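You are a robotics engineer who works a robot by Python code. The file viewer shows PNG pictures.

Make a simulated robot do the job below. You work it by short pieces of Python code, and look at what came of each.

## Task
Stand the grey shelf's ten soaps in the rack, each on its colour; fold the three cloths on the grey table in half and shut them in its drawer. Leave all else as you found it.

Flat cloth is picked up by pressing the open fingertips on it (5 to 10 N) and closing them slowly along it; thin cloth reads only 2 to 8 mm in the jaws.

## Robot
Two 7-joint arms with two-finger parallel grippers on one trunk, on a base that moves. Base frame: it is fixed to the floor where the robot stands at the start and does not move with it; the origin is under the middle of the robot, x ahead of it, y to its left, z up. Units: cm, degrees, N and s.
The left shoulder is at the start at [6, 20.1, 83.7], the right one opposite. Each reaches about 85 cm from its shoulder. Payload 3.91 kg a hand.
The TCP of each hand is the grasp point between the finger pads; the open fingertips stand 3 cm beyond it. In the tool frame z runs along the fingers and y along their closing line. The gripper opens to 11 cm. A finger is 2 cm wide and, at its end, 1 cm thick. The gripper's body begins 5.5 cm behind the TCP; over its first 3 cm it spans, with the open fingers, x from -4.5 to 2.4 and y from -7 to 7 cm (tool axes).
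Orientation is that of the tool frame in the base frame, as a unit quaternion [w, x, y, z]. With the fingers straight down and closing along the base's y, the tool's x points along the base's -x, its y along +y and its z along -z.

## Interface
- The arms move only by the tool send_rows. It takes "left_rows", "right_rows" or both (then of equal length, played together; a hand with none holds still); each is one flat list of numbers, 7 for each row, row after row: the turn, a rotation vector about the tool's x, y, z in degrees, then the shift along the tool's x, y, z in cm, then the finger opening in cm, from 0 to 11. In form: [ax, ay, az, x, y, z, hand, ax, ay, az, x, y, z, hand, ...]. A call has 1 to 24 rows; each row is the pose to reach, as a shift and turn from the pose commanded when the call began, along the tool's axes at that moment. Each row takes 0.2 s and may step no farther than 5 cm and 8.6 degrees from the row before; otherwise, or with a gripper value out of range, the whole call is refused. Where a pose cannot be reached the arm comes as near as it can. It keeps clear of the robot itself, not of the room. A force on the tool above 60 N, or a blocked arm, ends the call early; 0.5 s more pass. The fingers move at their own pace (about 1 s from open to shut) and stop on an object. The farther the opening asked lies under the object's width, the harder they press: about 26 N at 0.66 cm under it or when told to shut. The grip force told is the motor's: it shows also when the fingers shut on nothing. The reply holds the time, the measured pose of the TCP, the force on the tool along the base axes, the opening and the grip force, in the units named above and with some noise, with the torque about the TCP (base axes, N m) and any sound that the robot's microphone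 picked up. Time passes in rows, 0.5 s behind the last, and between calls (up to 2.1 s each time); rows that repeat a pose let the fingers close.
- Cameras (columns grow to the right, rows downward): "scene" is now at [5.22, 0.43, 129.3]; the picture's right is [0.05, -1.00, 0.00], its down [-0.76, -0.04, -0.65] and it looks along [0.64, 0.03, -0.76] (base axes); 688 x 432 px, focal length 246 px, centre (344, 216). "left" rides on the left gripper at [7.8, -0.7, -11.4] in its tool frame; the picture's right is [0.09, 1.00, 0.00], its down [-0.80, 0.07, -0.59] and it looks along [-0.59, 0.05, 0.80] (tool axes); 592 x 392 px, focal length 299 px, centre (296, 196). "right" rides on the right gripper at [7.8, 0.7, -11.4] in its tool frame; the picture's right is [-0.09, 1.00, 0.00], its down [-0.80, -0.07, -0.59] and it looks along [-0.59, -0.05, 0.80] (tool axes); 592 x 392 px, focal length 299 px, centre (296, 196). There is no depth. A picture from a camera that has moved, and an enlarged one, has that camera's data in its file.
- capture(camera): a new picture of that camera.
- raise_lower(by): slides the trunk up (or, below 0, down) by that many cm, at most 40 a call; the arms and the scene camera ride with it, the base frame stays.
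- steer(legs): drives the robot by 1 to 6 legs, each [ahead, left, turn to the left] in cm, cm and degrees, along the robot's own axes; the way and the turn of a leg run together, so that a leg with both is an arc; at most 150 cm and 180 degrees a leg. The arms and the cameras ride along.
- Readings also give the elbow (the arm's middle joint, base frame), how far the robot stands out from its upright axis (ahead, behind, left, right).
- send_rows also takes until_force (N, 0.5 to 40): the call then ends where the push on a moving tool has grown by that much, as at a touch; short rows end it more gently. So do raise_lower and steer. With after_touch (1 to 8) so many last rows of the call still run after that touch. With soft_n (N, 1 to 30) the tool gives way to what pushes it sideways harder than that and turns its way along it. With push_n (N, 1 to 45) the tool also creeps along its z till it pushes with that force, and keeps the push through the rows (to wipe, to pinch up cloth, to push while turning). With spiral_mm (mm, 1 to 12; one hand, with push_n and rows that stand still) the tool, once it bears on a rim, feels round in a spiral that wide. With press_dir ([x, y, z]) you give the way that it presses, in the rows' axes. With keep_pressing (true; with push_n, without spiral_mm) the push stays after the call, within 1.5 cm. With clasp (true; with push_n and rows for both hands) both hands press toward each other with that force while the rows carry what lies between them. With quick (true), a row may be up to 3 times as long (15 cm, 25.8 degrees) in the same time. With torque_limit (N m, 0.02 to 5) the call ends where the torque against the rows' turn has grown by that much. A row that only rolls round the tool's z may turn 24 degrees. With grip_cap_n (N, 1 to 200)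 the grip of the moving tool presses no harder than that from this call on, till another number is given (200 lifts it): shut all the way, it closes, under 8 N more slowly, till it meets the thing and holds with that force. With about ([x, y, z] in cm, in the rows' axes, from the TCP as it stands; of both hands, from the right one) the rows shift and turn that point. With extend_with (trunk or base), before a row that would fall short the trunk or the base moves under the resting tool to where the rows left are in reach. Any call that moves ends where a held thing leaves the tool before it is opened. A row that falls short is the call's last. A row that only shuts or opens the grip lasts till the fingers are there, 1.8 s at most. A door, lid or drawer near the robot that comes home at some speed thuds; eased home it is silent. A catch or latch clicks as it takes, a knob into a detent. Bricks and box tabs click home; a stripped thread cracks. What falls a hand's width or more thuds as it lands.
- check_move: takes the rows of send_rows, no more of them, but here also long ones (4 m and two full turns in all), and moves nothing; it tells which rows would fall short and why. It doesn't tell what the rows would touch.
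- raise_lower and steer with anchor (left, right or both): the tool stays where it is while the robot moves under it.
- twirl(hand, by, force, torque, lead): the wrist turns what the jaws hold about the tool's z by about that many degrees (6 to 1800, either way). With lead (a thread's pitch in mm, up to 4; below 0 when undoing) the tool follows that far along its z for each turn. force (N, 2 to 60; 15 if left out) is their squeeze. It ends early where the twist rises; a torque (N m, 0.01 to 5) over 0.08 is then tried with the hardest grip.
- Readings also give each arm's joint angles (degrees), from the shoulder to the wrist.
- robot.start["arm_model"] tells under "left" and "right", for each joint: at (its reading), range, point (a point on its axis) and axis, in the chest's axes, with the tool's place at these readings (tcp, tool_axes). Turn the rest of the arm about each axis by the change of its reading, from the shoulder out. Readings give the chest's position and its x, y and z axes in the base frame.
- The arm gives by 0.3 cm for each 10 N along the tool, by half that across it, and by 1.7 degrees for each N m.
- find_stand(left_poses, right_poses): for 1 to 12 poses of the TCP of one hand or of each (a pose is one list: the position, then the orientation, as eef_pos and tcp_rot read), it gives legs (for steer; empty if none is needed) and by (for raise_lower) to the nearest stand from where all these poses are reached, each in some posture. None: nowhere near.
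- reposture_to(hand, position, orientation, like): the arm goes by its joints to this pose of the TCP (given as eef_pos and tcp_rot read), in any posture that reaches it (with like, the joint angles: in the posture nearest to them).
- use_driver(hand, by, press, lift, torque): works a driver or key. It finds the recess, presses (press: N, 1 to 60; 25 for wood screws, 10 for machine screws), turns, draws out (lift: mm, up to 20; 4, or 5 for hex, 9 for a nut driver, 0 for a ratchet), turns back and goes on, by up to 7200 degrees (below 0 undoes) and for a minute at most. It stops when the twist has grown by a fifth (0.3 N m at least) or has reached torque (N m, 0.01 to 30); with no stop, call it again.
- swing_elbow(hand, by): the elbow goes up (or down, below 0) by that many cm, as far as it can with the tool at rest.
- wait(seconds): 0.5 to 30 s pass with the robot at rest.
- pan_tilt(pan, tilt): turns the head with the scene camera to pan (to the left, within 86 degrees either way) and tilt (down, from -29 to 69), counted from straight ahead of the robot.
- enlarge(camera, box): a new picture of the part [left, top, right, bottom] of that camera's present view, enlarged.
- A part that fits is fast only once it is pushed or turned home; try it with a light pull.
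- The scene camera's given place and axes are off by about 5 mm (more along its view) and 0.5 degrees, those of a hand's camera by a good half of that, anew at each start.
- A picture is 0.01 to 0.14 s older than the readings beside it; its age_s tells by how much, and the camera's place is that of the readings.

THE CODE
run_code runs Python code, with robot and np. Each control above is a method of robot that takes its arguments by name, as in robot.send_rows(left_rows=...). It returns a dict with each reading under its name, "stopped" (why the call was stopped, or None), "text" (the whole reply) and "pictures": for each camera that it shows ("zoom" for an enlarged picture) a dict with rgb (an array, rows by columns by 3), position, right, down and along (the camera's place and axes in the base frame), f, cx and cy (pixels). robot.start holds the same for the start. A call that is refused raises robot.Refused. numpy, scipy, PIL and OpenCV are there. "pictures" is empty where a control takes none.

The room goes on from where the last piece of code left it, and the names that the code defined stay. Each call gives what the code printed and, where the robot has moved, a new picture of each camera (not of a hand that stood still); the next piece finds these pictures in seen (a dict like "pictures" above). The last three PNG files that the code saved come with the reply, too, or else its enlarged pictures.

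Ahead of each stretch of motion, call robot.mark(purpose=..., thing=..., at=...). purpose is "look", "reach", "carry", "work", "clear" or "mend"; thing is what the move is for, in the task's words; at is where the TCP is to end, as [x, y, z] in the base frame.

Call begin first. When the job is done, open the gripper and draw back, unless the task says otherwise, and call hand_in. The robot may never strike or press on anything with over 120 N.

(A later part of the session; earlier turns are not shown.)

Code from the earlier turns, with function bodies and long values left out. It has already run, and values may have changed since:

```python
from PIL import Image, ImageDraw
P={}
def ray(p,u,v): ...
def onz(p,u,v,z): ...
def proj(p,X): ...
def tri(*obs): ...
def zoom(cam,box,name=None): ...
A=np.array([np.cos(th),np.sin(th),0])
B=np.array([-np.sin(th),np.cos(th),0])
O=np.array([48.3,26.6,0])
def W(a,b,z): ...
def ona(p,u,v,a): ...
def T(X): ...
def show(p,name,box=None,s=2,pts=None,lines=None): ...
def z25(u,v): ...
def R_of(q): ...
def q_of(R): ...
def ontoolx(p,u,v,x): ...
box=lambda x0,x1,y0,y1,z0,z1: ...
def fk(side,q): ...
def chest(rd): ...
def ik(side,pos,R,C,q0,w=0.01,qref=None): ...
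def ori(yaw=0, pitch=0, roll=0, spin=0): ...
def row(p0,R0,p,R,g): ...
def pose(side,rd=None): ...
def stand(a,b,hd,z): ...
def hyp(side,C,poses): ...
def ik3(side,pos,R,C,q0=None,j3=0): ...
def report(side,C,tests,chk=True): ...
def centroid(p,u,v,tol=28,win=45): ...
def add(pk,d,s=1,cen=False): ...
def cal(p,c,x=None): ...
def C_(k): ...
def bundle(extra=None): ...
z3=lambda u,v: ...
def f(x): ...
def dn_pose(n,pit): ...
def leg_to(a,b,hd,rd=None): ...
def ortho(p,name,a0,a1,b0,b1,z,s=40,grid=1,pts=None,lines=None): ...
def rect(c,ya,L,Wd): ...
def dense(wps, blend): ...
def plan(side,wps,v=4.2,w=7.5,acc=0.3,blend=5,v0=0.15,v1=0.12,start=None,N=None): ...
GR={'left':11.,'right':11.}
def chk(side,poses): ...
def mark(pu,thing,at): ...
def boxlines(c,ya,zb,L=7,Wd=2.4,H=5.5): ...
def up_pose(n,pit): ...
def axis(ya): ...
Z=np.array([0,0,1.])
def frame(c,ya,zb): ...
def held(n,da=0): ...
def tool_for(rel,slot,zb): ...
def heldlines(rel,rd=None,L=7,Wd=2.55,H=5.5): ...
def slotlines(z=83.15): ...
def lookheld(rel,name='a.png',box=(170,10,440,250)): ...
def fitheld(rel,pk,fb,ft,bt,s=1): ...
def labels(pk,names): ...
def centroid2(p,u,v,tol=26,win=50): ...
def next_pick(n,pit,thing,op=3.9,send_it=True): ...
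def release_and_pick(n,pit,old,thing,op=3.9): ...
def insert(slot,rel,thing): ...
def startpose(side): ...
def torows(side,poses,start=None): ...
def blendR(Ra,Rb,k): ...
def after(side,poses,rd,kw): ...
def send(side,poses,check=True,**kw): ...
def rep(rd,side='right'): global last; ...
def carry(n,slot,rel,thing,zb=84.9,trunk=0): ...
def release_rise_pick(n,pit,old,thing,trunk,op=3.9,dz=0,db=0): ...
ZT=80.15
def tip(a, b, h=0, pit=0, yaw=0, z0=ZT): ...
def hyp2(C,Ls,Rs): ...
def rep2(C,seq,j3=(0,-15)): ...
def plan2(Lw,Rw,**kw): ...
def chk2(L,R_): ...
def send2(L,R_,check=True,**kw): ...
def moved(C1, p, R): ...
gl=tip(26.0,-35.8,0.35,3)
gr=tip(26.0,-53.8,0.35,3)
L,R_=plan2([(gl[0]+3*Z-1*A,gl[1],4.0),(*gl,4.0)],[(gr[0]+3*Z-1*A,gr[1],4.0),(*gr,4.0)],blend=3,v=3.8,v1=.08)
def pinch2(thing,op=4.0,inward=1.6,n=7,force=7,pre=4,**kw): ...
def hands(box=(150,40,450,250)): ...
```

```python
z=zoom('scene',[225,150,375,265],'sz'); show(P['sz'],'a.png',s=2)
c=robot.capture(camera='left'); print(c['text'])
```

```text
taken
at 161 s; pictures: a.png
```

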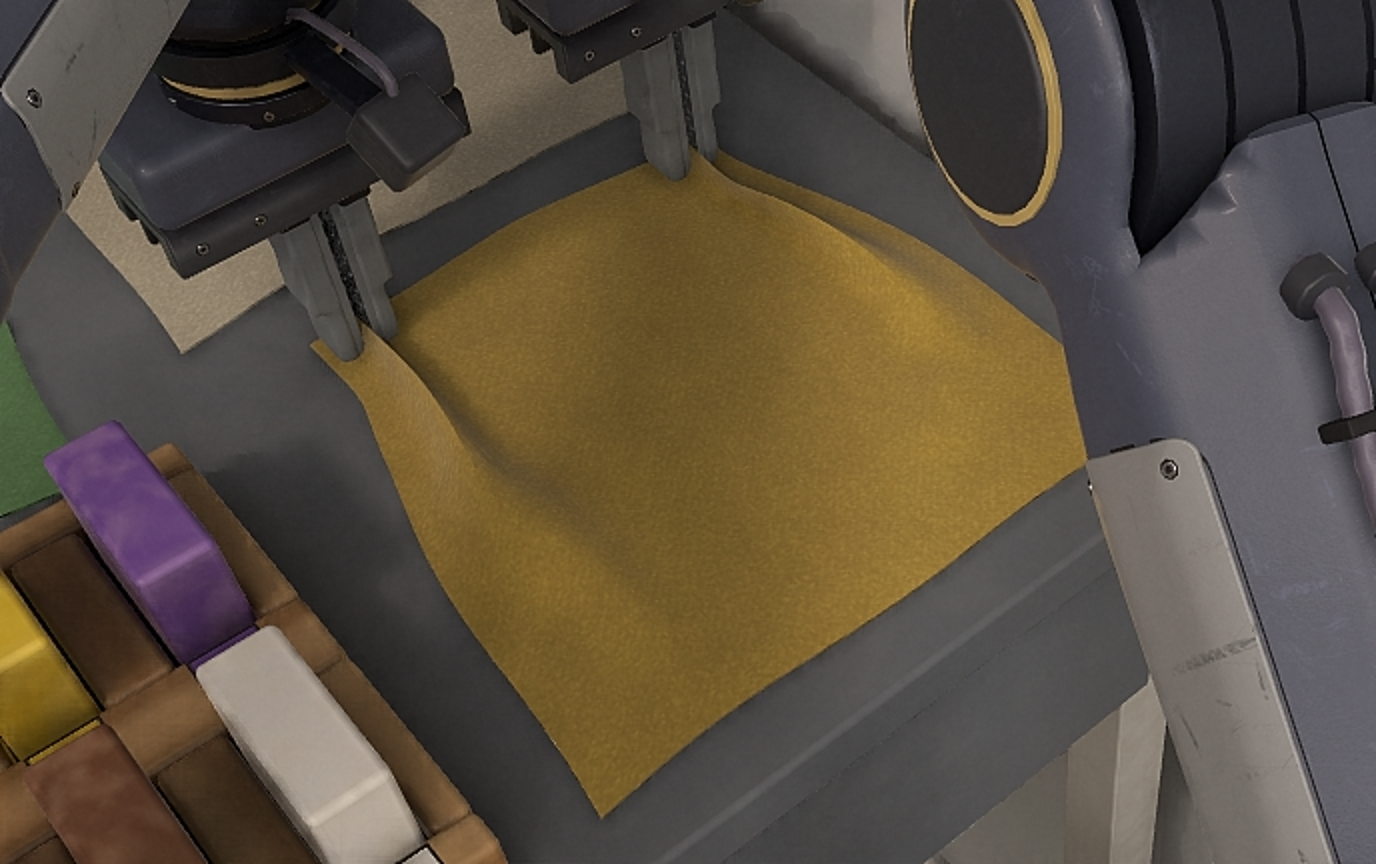

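```python
def tipnow(side):
    p,R=pose(side); t=p+3*R[:,2]; return T(t)
print(tipnow('left'),tipnow('right'))
bl,br=-37.3,-52.4
arc=[(25.3,3.2,10,0),(22.5,7.6,20,-2),(17.5,10.2,30,-4),(12.5,10.0,37,-6)]
Lw=[(*tip(a,bl,h,pt,yw),0) for a,h,pt,yw in arc]; Rw=[(*tip(a,br,h,pt,yw),0) for a,h,pt,yw in arc]
L,R_=plan2(Lw,Rw,v=2.2,w=5,blend=3)
mark('work','yellow cloth',R_[-1][0]); send2(L,R_)
z=zoom('scene',[225,150,375,265],'sz'); show(P['sz'],'a.png',s=2)
```

```text
[ 26.06 -37.25  80.21] [ 25.96 -52.49  80.19]
t 164.1 stopped: None | chest [-31.11 -17.08  84.99]
  left T [ 10.61 -37.24  92.7 ] gap 0.3 grip 3.6 F [-0.1, 0.1, 0.4] Tq [0.0, 0.01, 0.01] q [-60.  35. -10.  86. -44.  62.  77.] elb [-13.  -8. 117.]
  right T [ 10.77 -51.98  92.77] gap 0.25 grip 25.8 F [0.1, 0.1, -0.4] Tq [-0.02, -0.03, 0.01] q [-24.   3. -18. 104. -22.  39.   4.] elb [-32. -49. 117.]
   left rows 12 err [-0.09 -0.13 -0.39] rot err [0.06 0.02 0.07]
   right rows 12 err [ 0.07  0.23 -0.32] rot err [0.16 0.24 0.04]
at 164 s; pictures: scene, right, left, a.png
```

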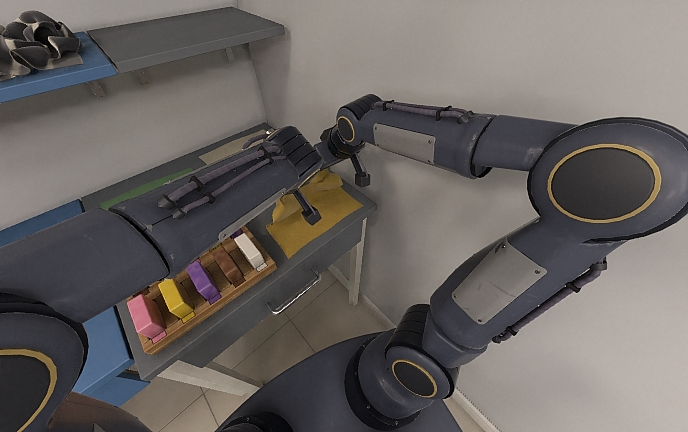

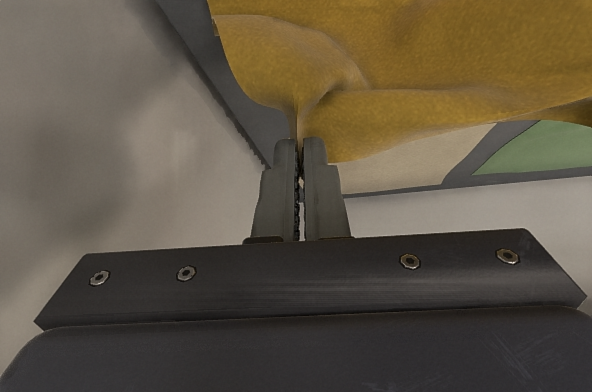

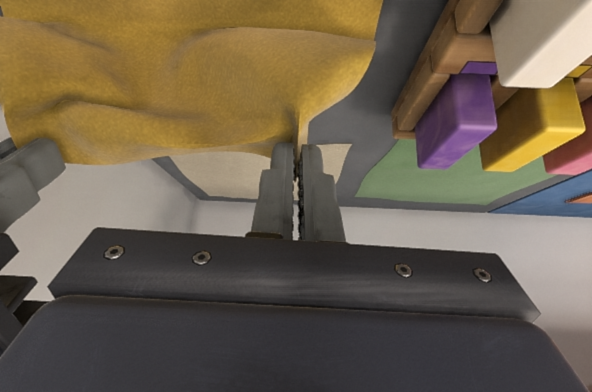

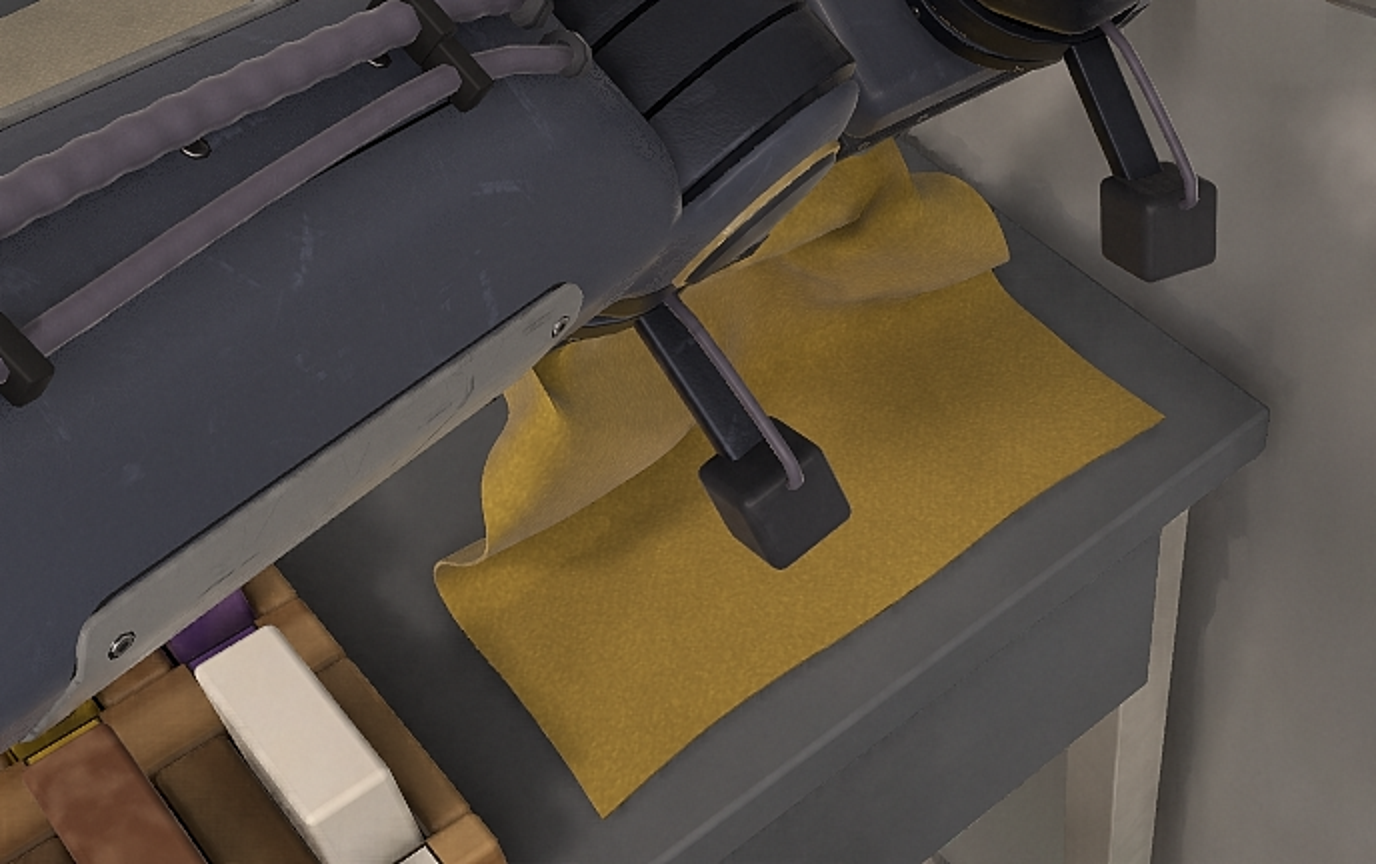

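```python
arc=[(9,8.8,41,-7),(6.3,6.0,44,-8)]
Lw=[(*tip(a,bl,h,pt,yw),0) for a,h,pt,yw in arc]; Rw=[(*tip(a,br,h,pt,yw),0) for a,h,pt,yw in arc]
L,R_=plan2(Lw,Rw,v=2.0,w=5,blend=3)
mark('work','yellow cloth',R_[-1][0]); send2(L,R_)
z=zoom('scene',[245,170,385,275],'sz'); show(P['sz'],'a.png',s=2,lines=[[W(14.7,-30,80.2),W(14.7,-59,80.2)],[W(2,-30,80.2),W(2,-59,80.2)]])
```

```text
t 166.0 stopped: None | chest [-31.15 -17.08  84.99]
  left T [  4.23 -36.97  88.95] gap 0.3 grip 3.4 F [0.2, -0.2, 0.4] Tq [0.02, 0.05, 0.03] q [-71.  34. -12. 100. -54.  57.  95.] elb [-16.  -7. 118.]
  right T [  4.19 -52.15  88.95] gap 0.25 grip 25.8 F [0.1, 0.5, -0.5] Tq [-0.04, -0.03, -0.01] q [-21.  -9. -18. 124. -36.  24.  16.] elb [-39. -50. 116.]
   left rows 7 err [-0.01  0.04  0.02] rot err [ 0.11 -0.05 -0.09]
   right rows 7 err [-0.04 -0.04  0.02] rot err [-0.02  0.2   0.22]
at 166 s; pictures: scene, right, left, a.png
```

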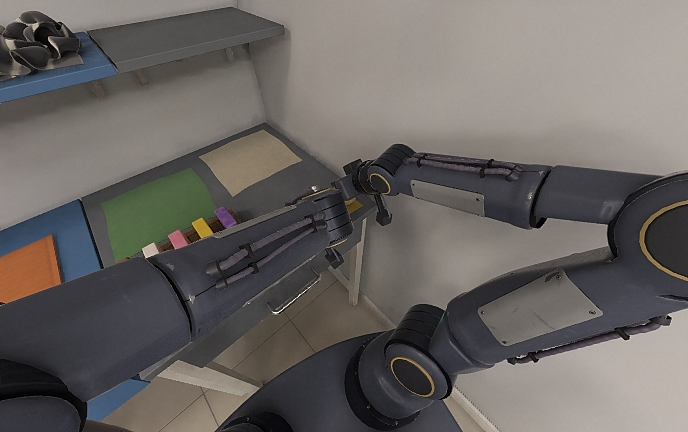

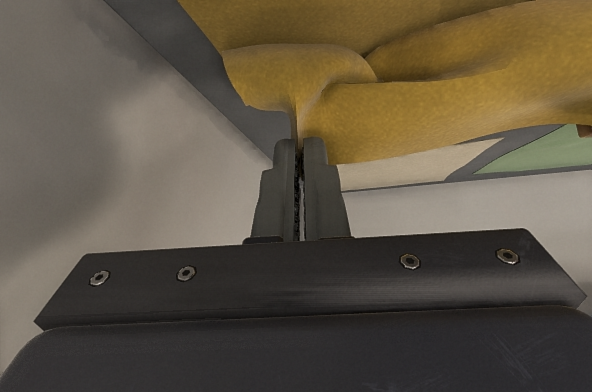

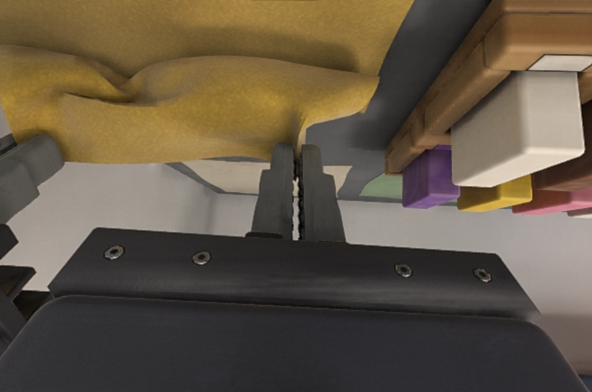

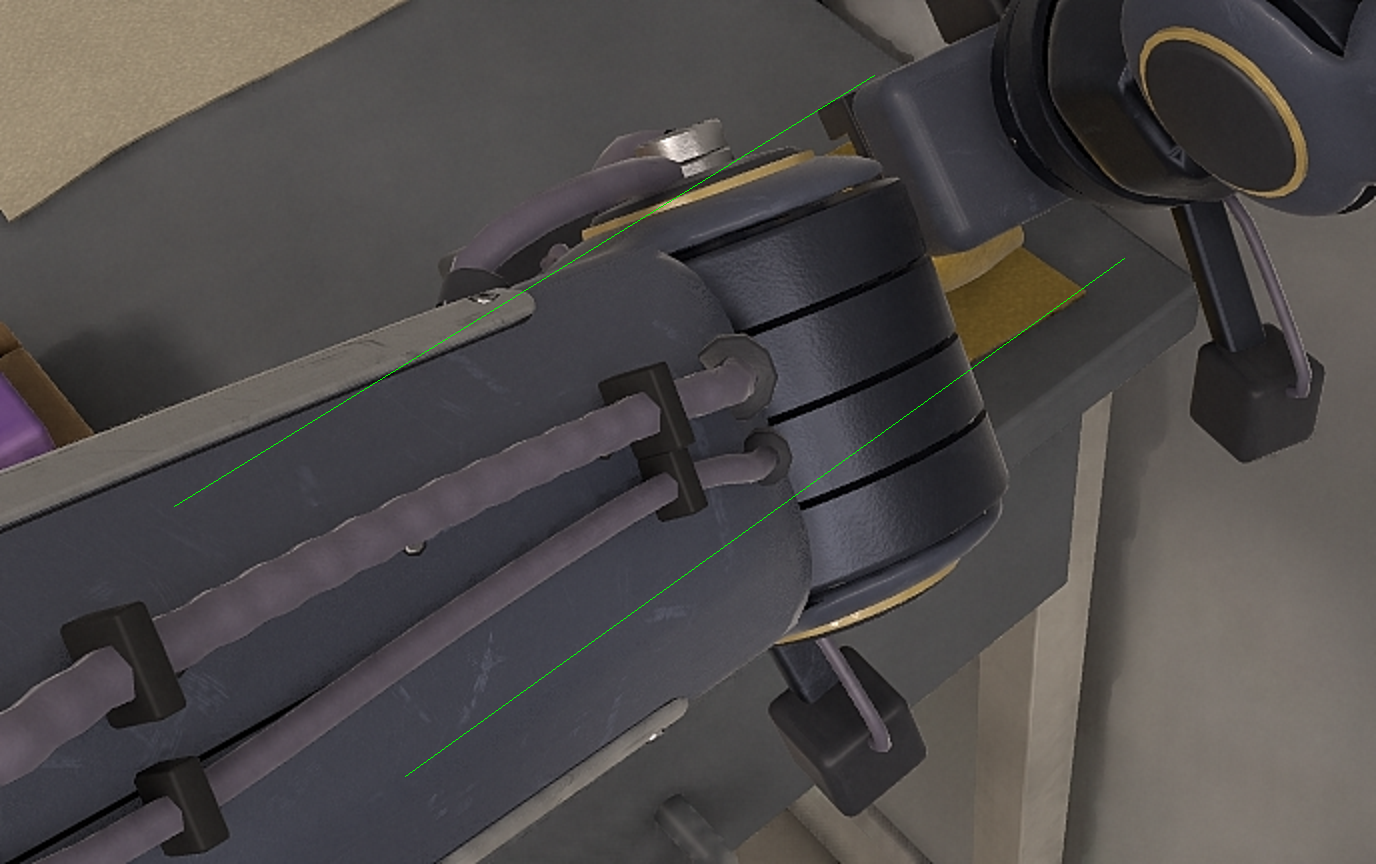

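```python
P['lc']=robot.capture(camera='left')['pictures']['left']; P['rc']=robot.capture(camera='right')['pictures']['right']
def onb(p,u,v,b):
    o,d=ray(p,u,v); t=(b-(o-O)@B)/(d@B); return o+t*d
show(P['lc'],'a.png',(0,0,440,200),3); show(P['rc'],'b.png',(150,0,592,200),3)
for b in (-32.3,-33,-34): print('left nose',T(onb(C_('lc'),379,80,b)), 'edge mid',T(onb(C_('lc'),362,110,b)))
for b in (-57.3,-56.5,-55.5): print('right nose',T(onb(C_('rc'),222,52,b)),'edge mid',T(onb(C_('rc'),247,105,b)))
X_,e=tri((C_('lc'),130,80),(C_('rc'),365,56)); print(T(X_),e)
```

```text
left nose [  8.55 -32.3   80.67] edge mid [ 16.57 -32.3   78.8 ]
left nose [  4.75 -33.    82.99] edge mid [ 11.07 -33.    81.52]
left nose [ -0.68 -34.    86.31] edge mid [  3.22 -34.    85.4 ]
right nose [  7.37 -57.3   79.16] edge mid [ 11.62 -57.3   80.77]
right nose [  5.64 -56.5   80.52] edge mid [  9.43 -56.5   81.95]
right nose [  3.47 -55.5   82.21] edge mid [  6.69 -55.5   83.42]
[  7.56 -48.53  81.37] [0.22, 0.22]
at 166 s; pictures: a.png, b.png
```

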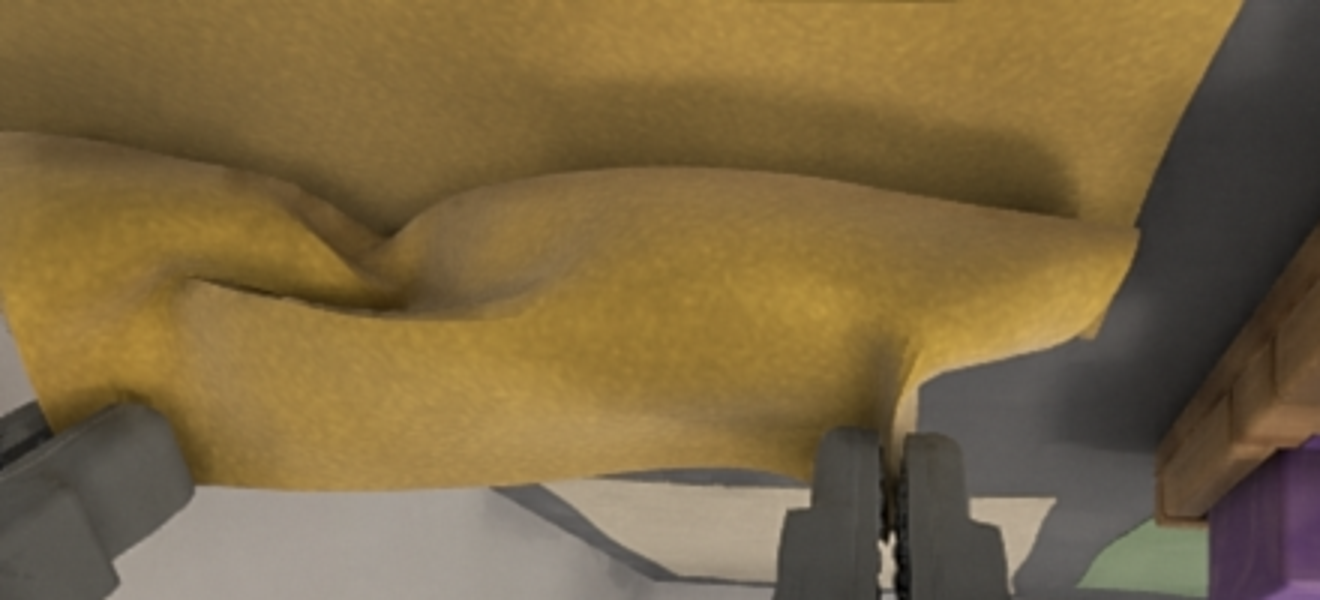

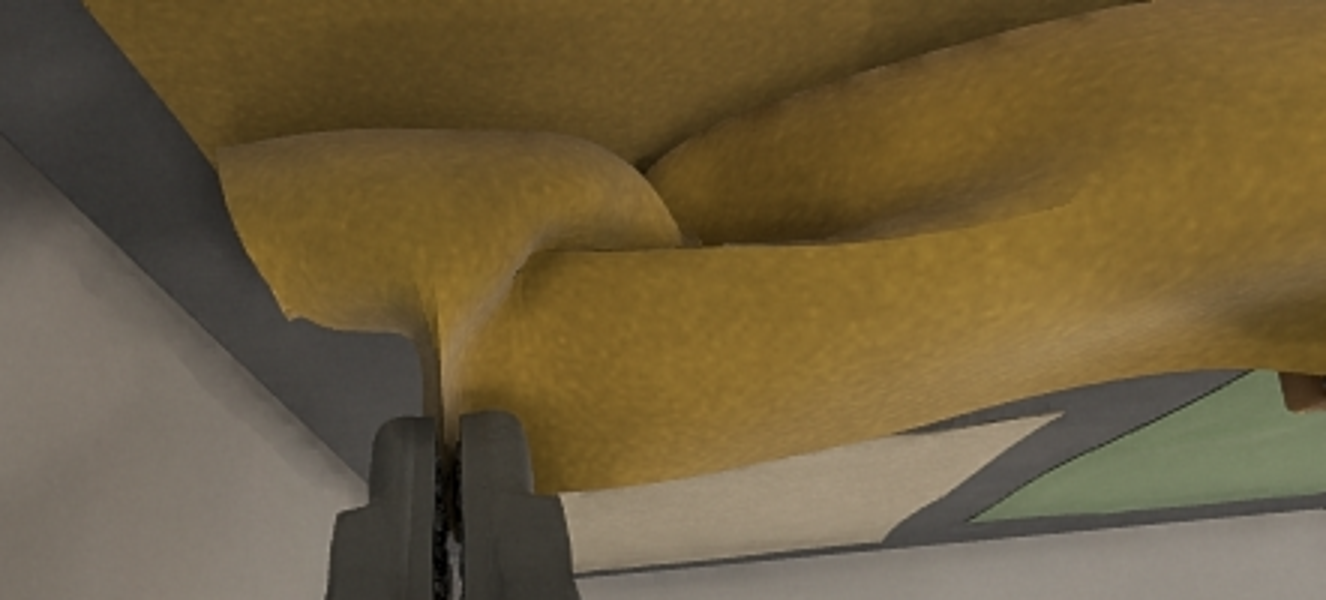

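```python
arc=[(11.5,10.3,34,-5),(18,10.0,24,-3),(23.5,6.3,12,-1),(26.2,2.0,5,0),(26.2,0.3,3,0)]
Lw=[(*tip(a,-37.3,h,pt,yw),0) for a,h,pt,yw in arc]; Rw=[(*tip(a,-52.3,h,pt,yw),0) for a,h,pt,yw in arc]
L,R_=plan2(Lw,Rw,v=2.6,w=6,blend=3)
mark('mend','yellow cloth',R_[-1][0]); send2(L,R_)
def unpinch2(op=4.0,outward=1.6,n=5,force=3):
    rows={}
    for side,sg in (('left',1),('right',-1)):
        p,R=startpose(side); ps=[(p,R,0)]*3
        for k in range(1,n+1): ps.append((p+sg*B*outward*k/n,R,op*k/n))
        ps+=[ps[-1]]*2; rows[side]=ps
    return send2(rows['left'],rows['right'],check=False,push_n=force)
z=zoom('scene',[225,150,375,265],'sz'); show(P['sz'],'a.png',s=2)
```

```text
t 169.5 stopped: None | chest [-30.98 -17.09  84.99]
  left T [ 26.13 -37.38  83.52] gap 0.3 grip 3.7 F [0.3, -0.3, 0.2] Tq [0.04, 0.04, 0.01] q [-30.  65.  -2.  35. -18.  88.  45.] elb [  3. -15. 104.]
  right T [ 26.07 -52.29  83.44] gap 0.25 grip 25.7 F [0.1, 0.3, -0.5] Tq [-0.05, -0.01, -0.01] q [-13.  52. -15.  44.  -8.  82. -11.] elb [ -6. -46. 106.]
   left rows 14 err [ 0.09 -0.08  0.03] rot err [0.05 0.12 0.23]
   right rows 14 err [ 0.03  0.01 -0.05] rot err [-0.05 -0.11  0.01]
at 170 s; pictures: scene, right, left, a.png
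```

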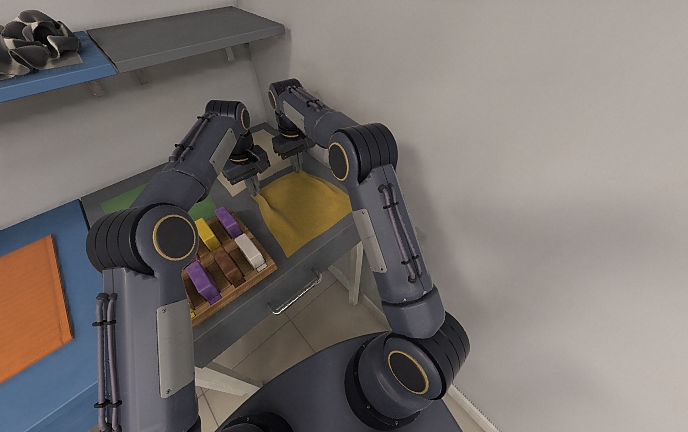

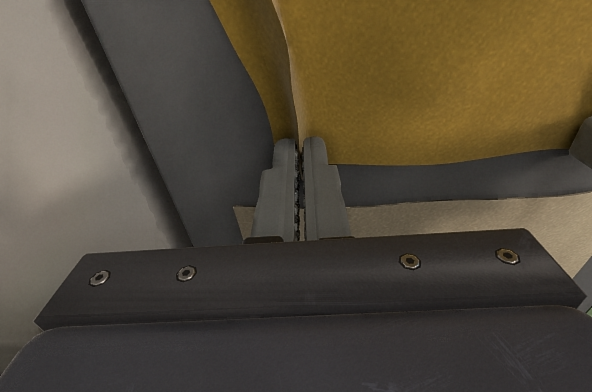

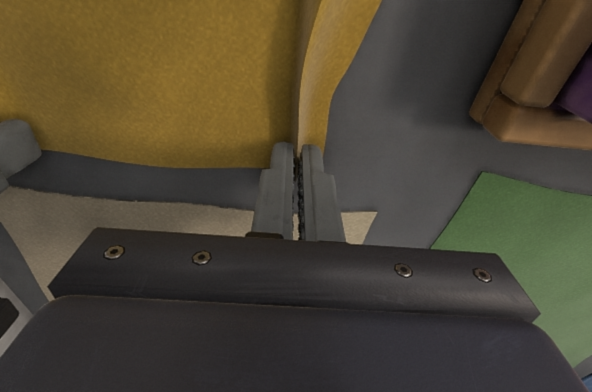

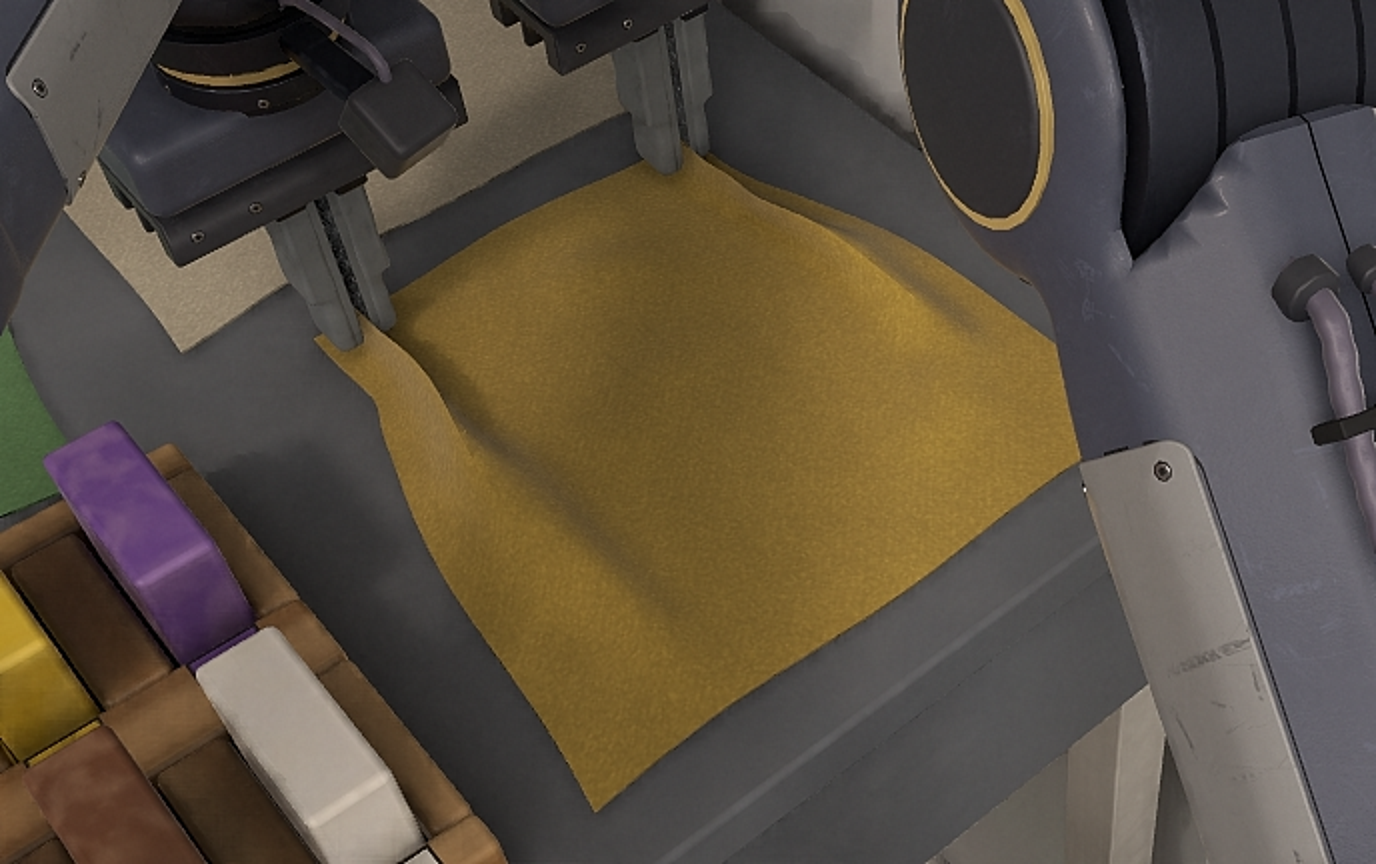

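```python
mark('mend','yellow cloth',pose('right')[0]); unpinch2()
def xtip(a,b,h=0,pit=0,yaw=0,cam=1,z0=ZT,op=0):
    # fingers close along the table's depth; camera to the left (cam=1) or right (-1); pit: fingers lean forward
    R=ori(yaw,pit,0,90*cam); t=np.radians(pit)
    p=W(a,b,z0+h+abs(np.sin(t))*(0.8+op/2))-3*R[:,2]
    return p,R
gl=xtip(24.8,-35.7,0.35); gr=xtip(24.8,-53.5,0.35); print(T(gl[0]+gl[1][:,0]*7.8))
pl,Rl=startpose('left'); pr_,Rr_=startpose('right')
L,R_=plan2([(pl+2*Z,Rl,4),(gl[0]+2*Z,gl[1],3.6),(*gl,3.6)],[(pr_+2*Z+0.5*B,Rr_,4),(gr[0]+2*Z+0.2*B,gr[1],3.6),(*gr,3.6)],blend=0,v=2,w=8.3,acc=.5)
print(len(L),chk2(L,R_))
```

```text
t 171.9 stopped: None | chest [-30.99 -17.09  84.99]
  left T [ 26.13 -35.76  83.32] gap 3.98 grip 0.1 F [0.1, 0.0, 0.5] Tq [0.0, 0.03, 0.0] q [-29.  62.  -2.  40. -18.  86.  45.] elb [  3. -14. 105.]
  right T [ 26.05 -53.87  83.22] gap 3.98 grip 0.1 F [-0.2, 0.7, 1.0] Tq [-0.07, -0.04, 0.0] q [-11.  53. -15.  42.  -8.  83. -13.] elb [ -6. -47. 106.]
   left rows 10 err [ 0.    0.02 -0.2 ] rot err [0.14 0.22 0.17]
   right rows 10 err [-0.03  0.02 -0.22] rot err [-0.16  0.02  0.01]
[ 24.8 -27.9  83.5]
15 every row is in reach
at 172 s; pictures: scene, right, left
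```

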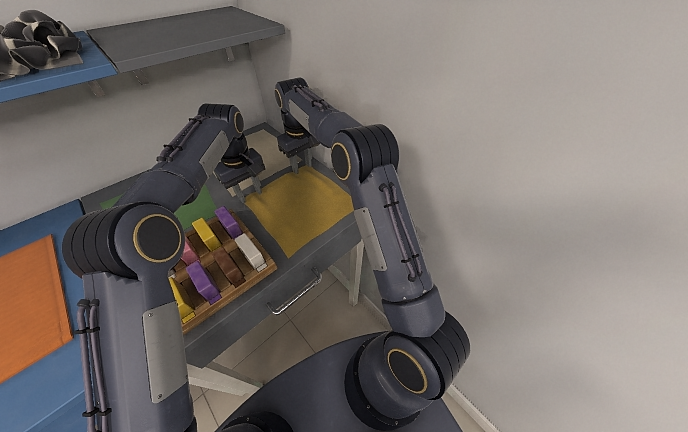

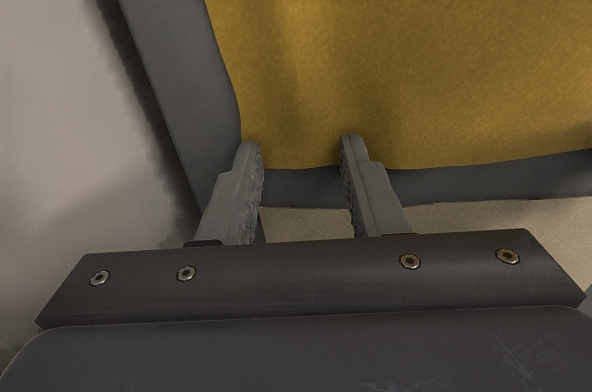

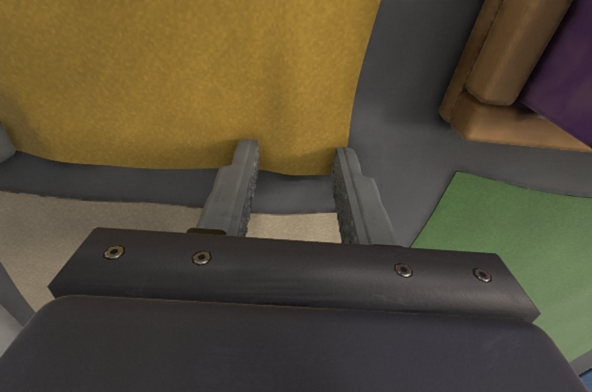

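```python
mark('mend','yellow cloth',gr[0]); send2(L,R_)
z=zoom('scene',[225,150,375,265],'sz'); show(P['sz'],'a.png',s=2)
ortho(C_('sz'),'b.png',-2,34,-62,-26,80.15,s=25,grid=2)
```

```text
t 175.4 stopped: None | chest [-30.98 -17.08  84.99]
  left T [ 24.84 -35.65  83.44] gap 3.67 grip 0.2 F [0.1, 0.2, 0.4] Tq [-0.03, 0.02, 0.01] q [-25.  61.  11.  42. -27.  89. -41.] elb [  4. -12. 105.]
  right T [ 24.82 -53.45  83.53] gap 3.67 grip 0.0 F [0.3, 0.0, -0.4] Tq [0.01, 0.03, 0.0] q [-16.  54. -29.  43.   3.  86.  73.] elb [ -5. -44. 106.]
   left rows 15 err [ 0.04  0.05 -0.06] rot err [ 0.02 -0.16 -0.07]
   right rows 15 err [0.02 0.05 0.03] rot err [-0.02  0.16 -0.07]
at 175 s; pictures: scene, right, left, a.png, b.png
```

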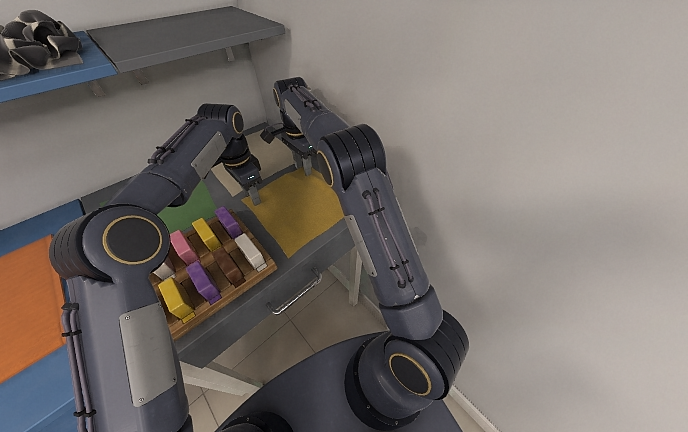

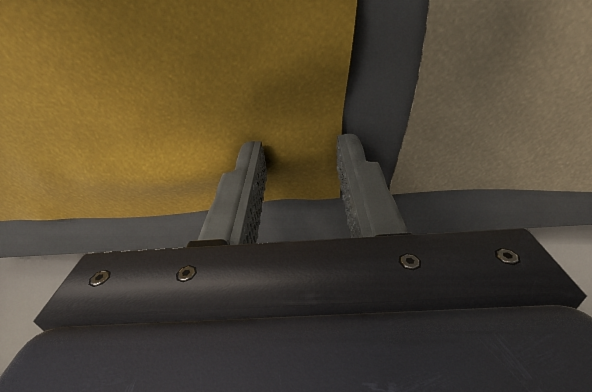

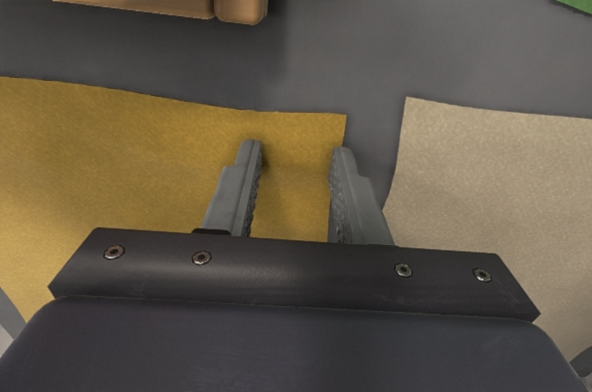

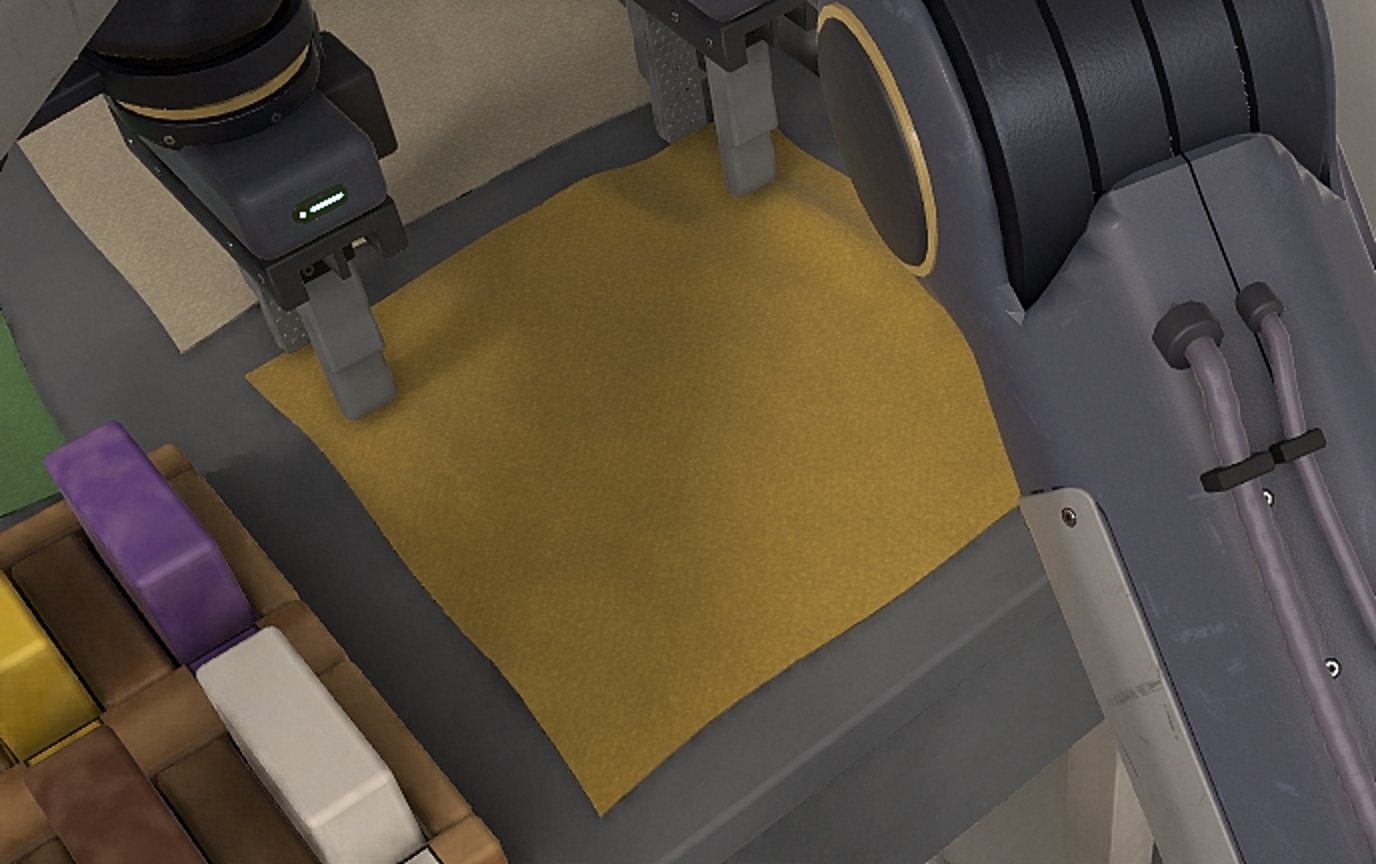

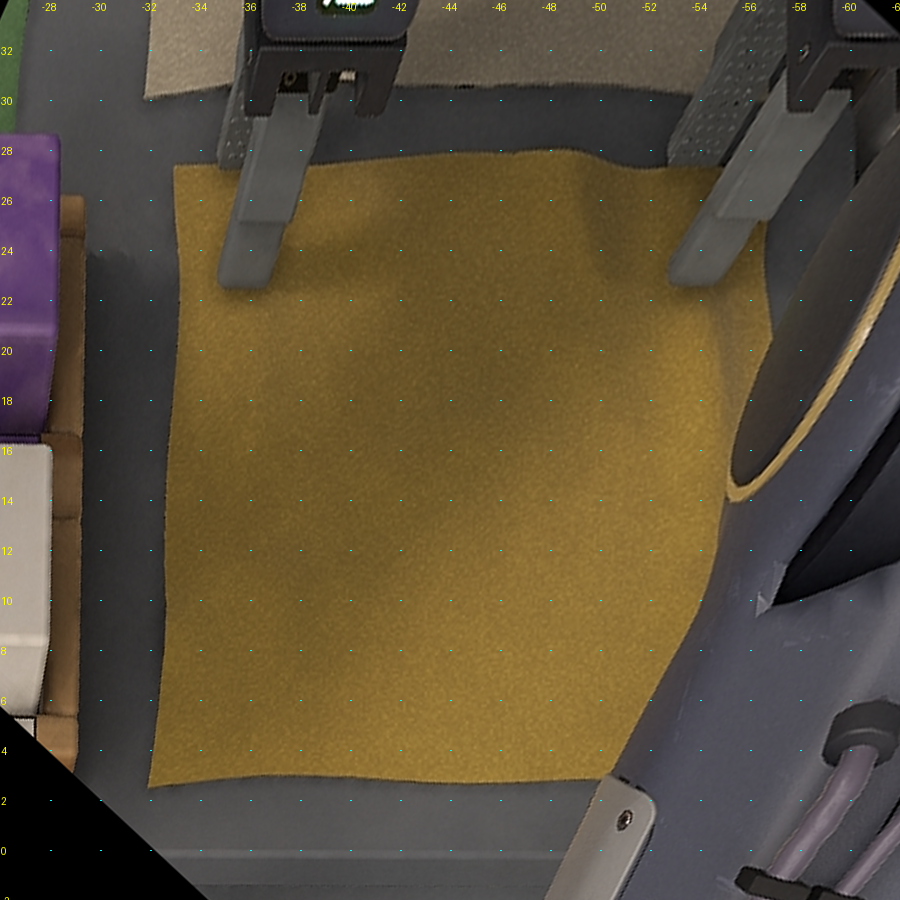

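```python
def xpinch2(thing,shift,op=3.6,pre_shift=np.zeros(3),force=7,steps=(0.83,0.66,0.5,0.36,0.22,0.0),sides=('left','right')):
    rows={}
    for side in sides:
        p,R=startpose(side); p=p+(pre_shift[side] if isinstance(pre_shift,dict) else pre_shift)
        ps=[(p,R,GR[side])]*4
        for k in steps: ps.append((p+shift*(1-k),R,op*k))
        ps+=[ps[-1]]*2; rows[side]=ps
    mark('work',thing,rows[sides[-1]][-1][0])
    if len(sides)==1: return send(sides[0],rows[sides[0]],check=False,push_n=force)
    return send2(rows['left'],rows['right'],check=False,push_n=force)
r=xpinch2('yellow cloth',-1.6*A,pre_shift=-0.35*A)
z=zoom('scene',[225,150,375,265],'sz'); show(P['sz'],'a.png',s=2)
hands()
```

```text
t 178.0 stopped: None | chest [-30.98 -17.05  84.99]
  left T [ 22.95 -35.65  83.17] gap 0.25 grip 25.6 F [4.2, 1.0, 5.9] Tq [0.01, -0.05, -0.02] q [-26.  58.  11.  49. -27.  85. -38.] elb [  3. -11. 106.]
  right T [ 23.07 -53.4   83.15] gap 0.25 grip 18.4 F [4.4, 0.6, 7.0] Tq [0.0, -0.2, 0.04] q [-18.  50. -30.  52.   2.  81.  73.] elb [ -7. -44. 108.]
   left rows 12 err [ 0.06 -0.01 -0.27] rot err [-0.63 -0.18 -0.22]
   right rows 12 err [ 0.2   0.05 -0.38] rot err [-0.46 -0.25 -0.3 ]
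at 178 s; pictures: scene, right, left, a.png, h.png
```

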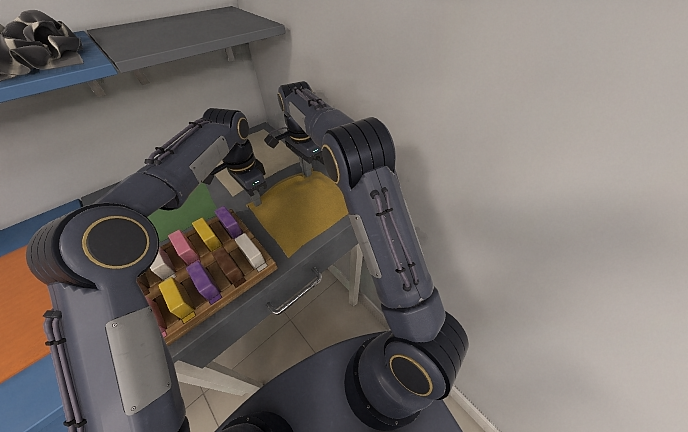

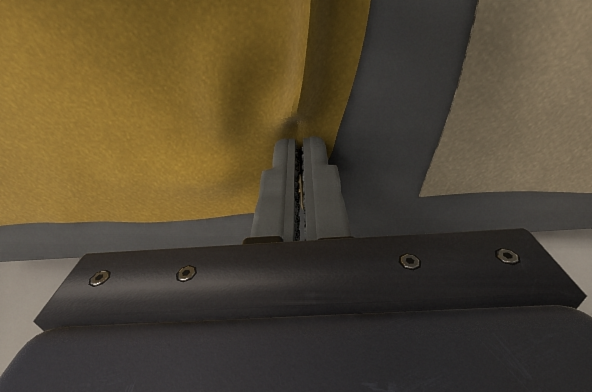

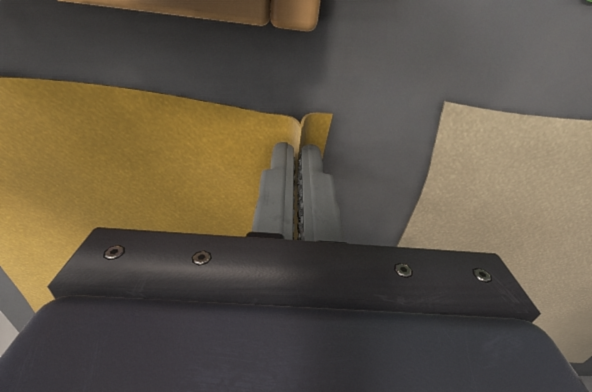

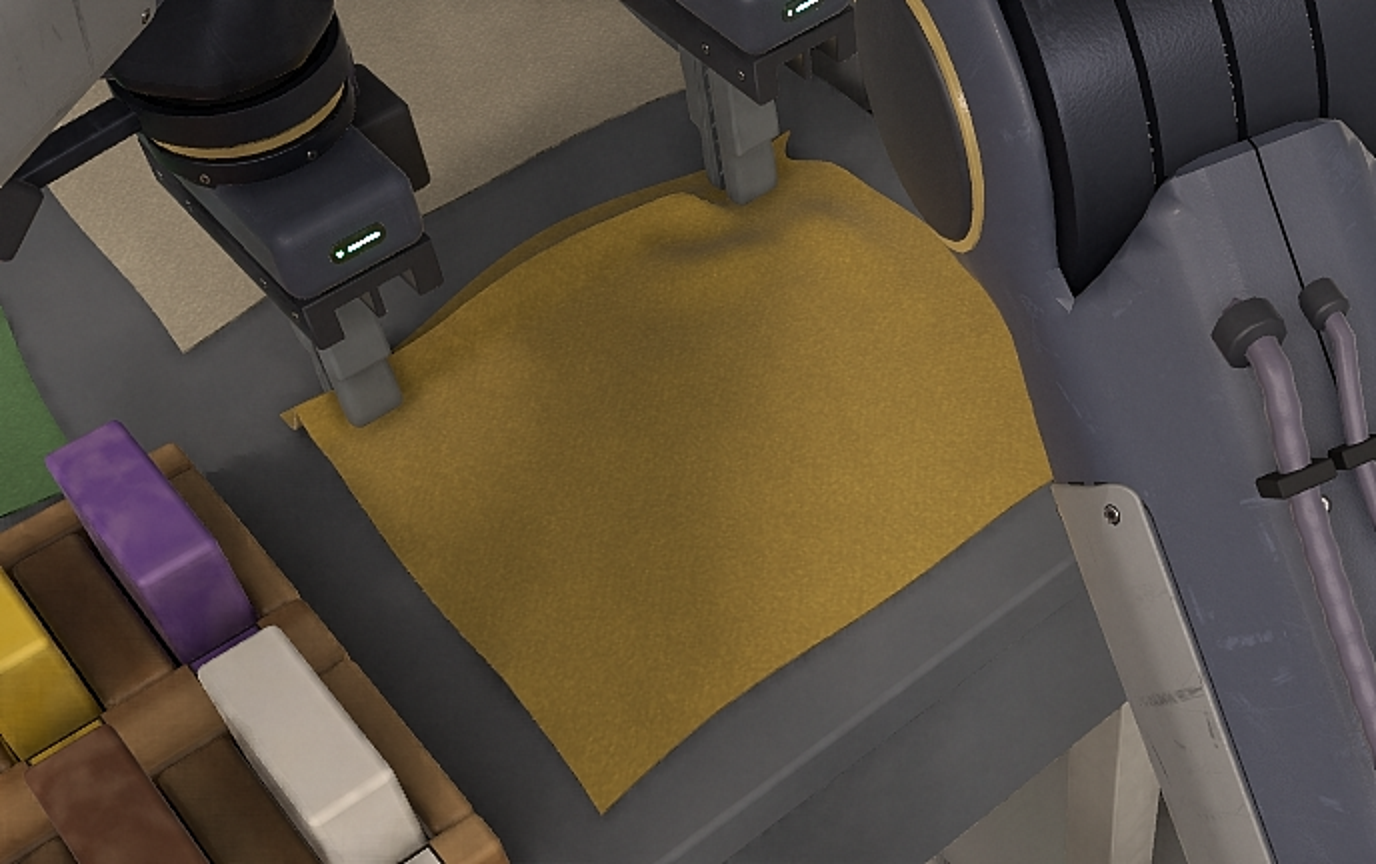

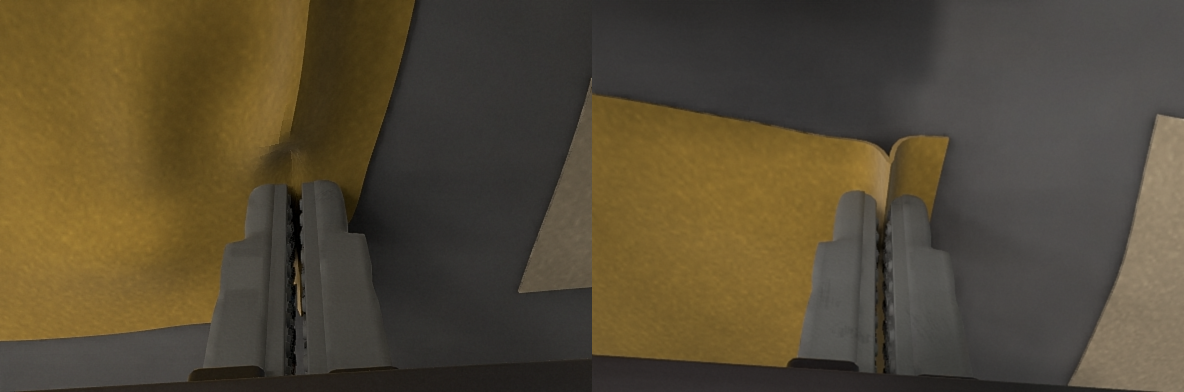

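```python
arc=[(22.3,3.2,3,0),(19.5,6.2,12,0),(15.3,7.2,22,-1),(10.8,4.9,32,-3),(7.2,1.0,39,-4)]
Lw=[(*xtip(a,-35.6,h,pt,yw),0) for a,h,pt,yw in arc]; Rw=[(*xtip(a,-53.6,h,pt,yw),0) for a,h,pt,yw in arc]
L,R_=plan2(Lw,Rw,v=2.0,w=5,blend=3)
mark('work','yellow cloth',R_[-1][0]); send2(L,R_)
print(tipnow('left'),tipnow('right'))
z=zoom('scene',[245,170,385,275],'sz'); show(P['sz'],'a.png',s=1.5)
```

```text
t 181.4 stopped: None | chest [-31.13 -17.08  84.99]
  left T [  5.16 -35.54  83.64] gap 0.25 grip 25.8 F [0.4, -0.3, 0.2] Tq [0.0, 0.08, 0.01] q [-57.  37.   1. 103. -59.  58.  13.] elb [-11.  -8. 116.]
  right T [  5.1  -53.5   83.61] gap 0.25 grip 18.1 F [0.0, 0.8, -0.4] Tq [-0.04, -0.02, -0.03] q [-32.  -0. -38. 124. -18.  18.  81.] elb [-34. -49. 117.]
   left rows 15 err [-0.15 -0.07 -0.34] rot err [ 0.27  0.19 -0.01]
   right rows 15 err [-0.21 -0.04 -0.37] rot err [ 0.19 -0.01 -0.17]
[  7.04 -35.66  81.3 ] [  6.98 -53.64  81.27]
at 181 s; pictures: scene, right, left, a.png
```

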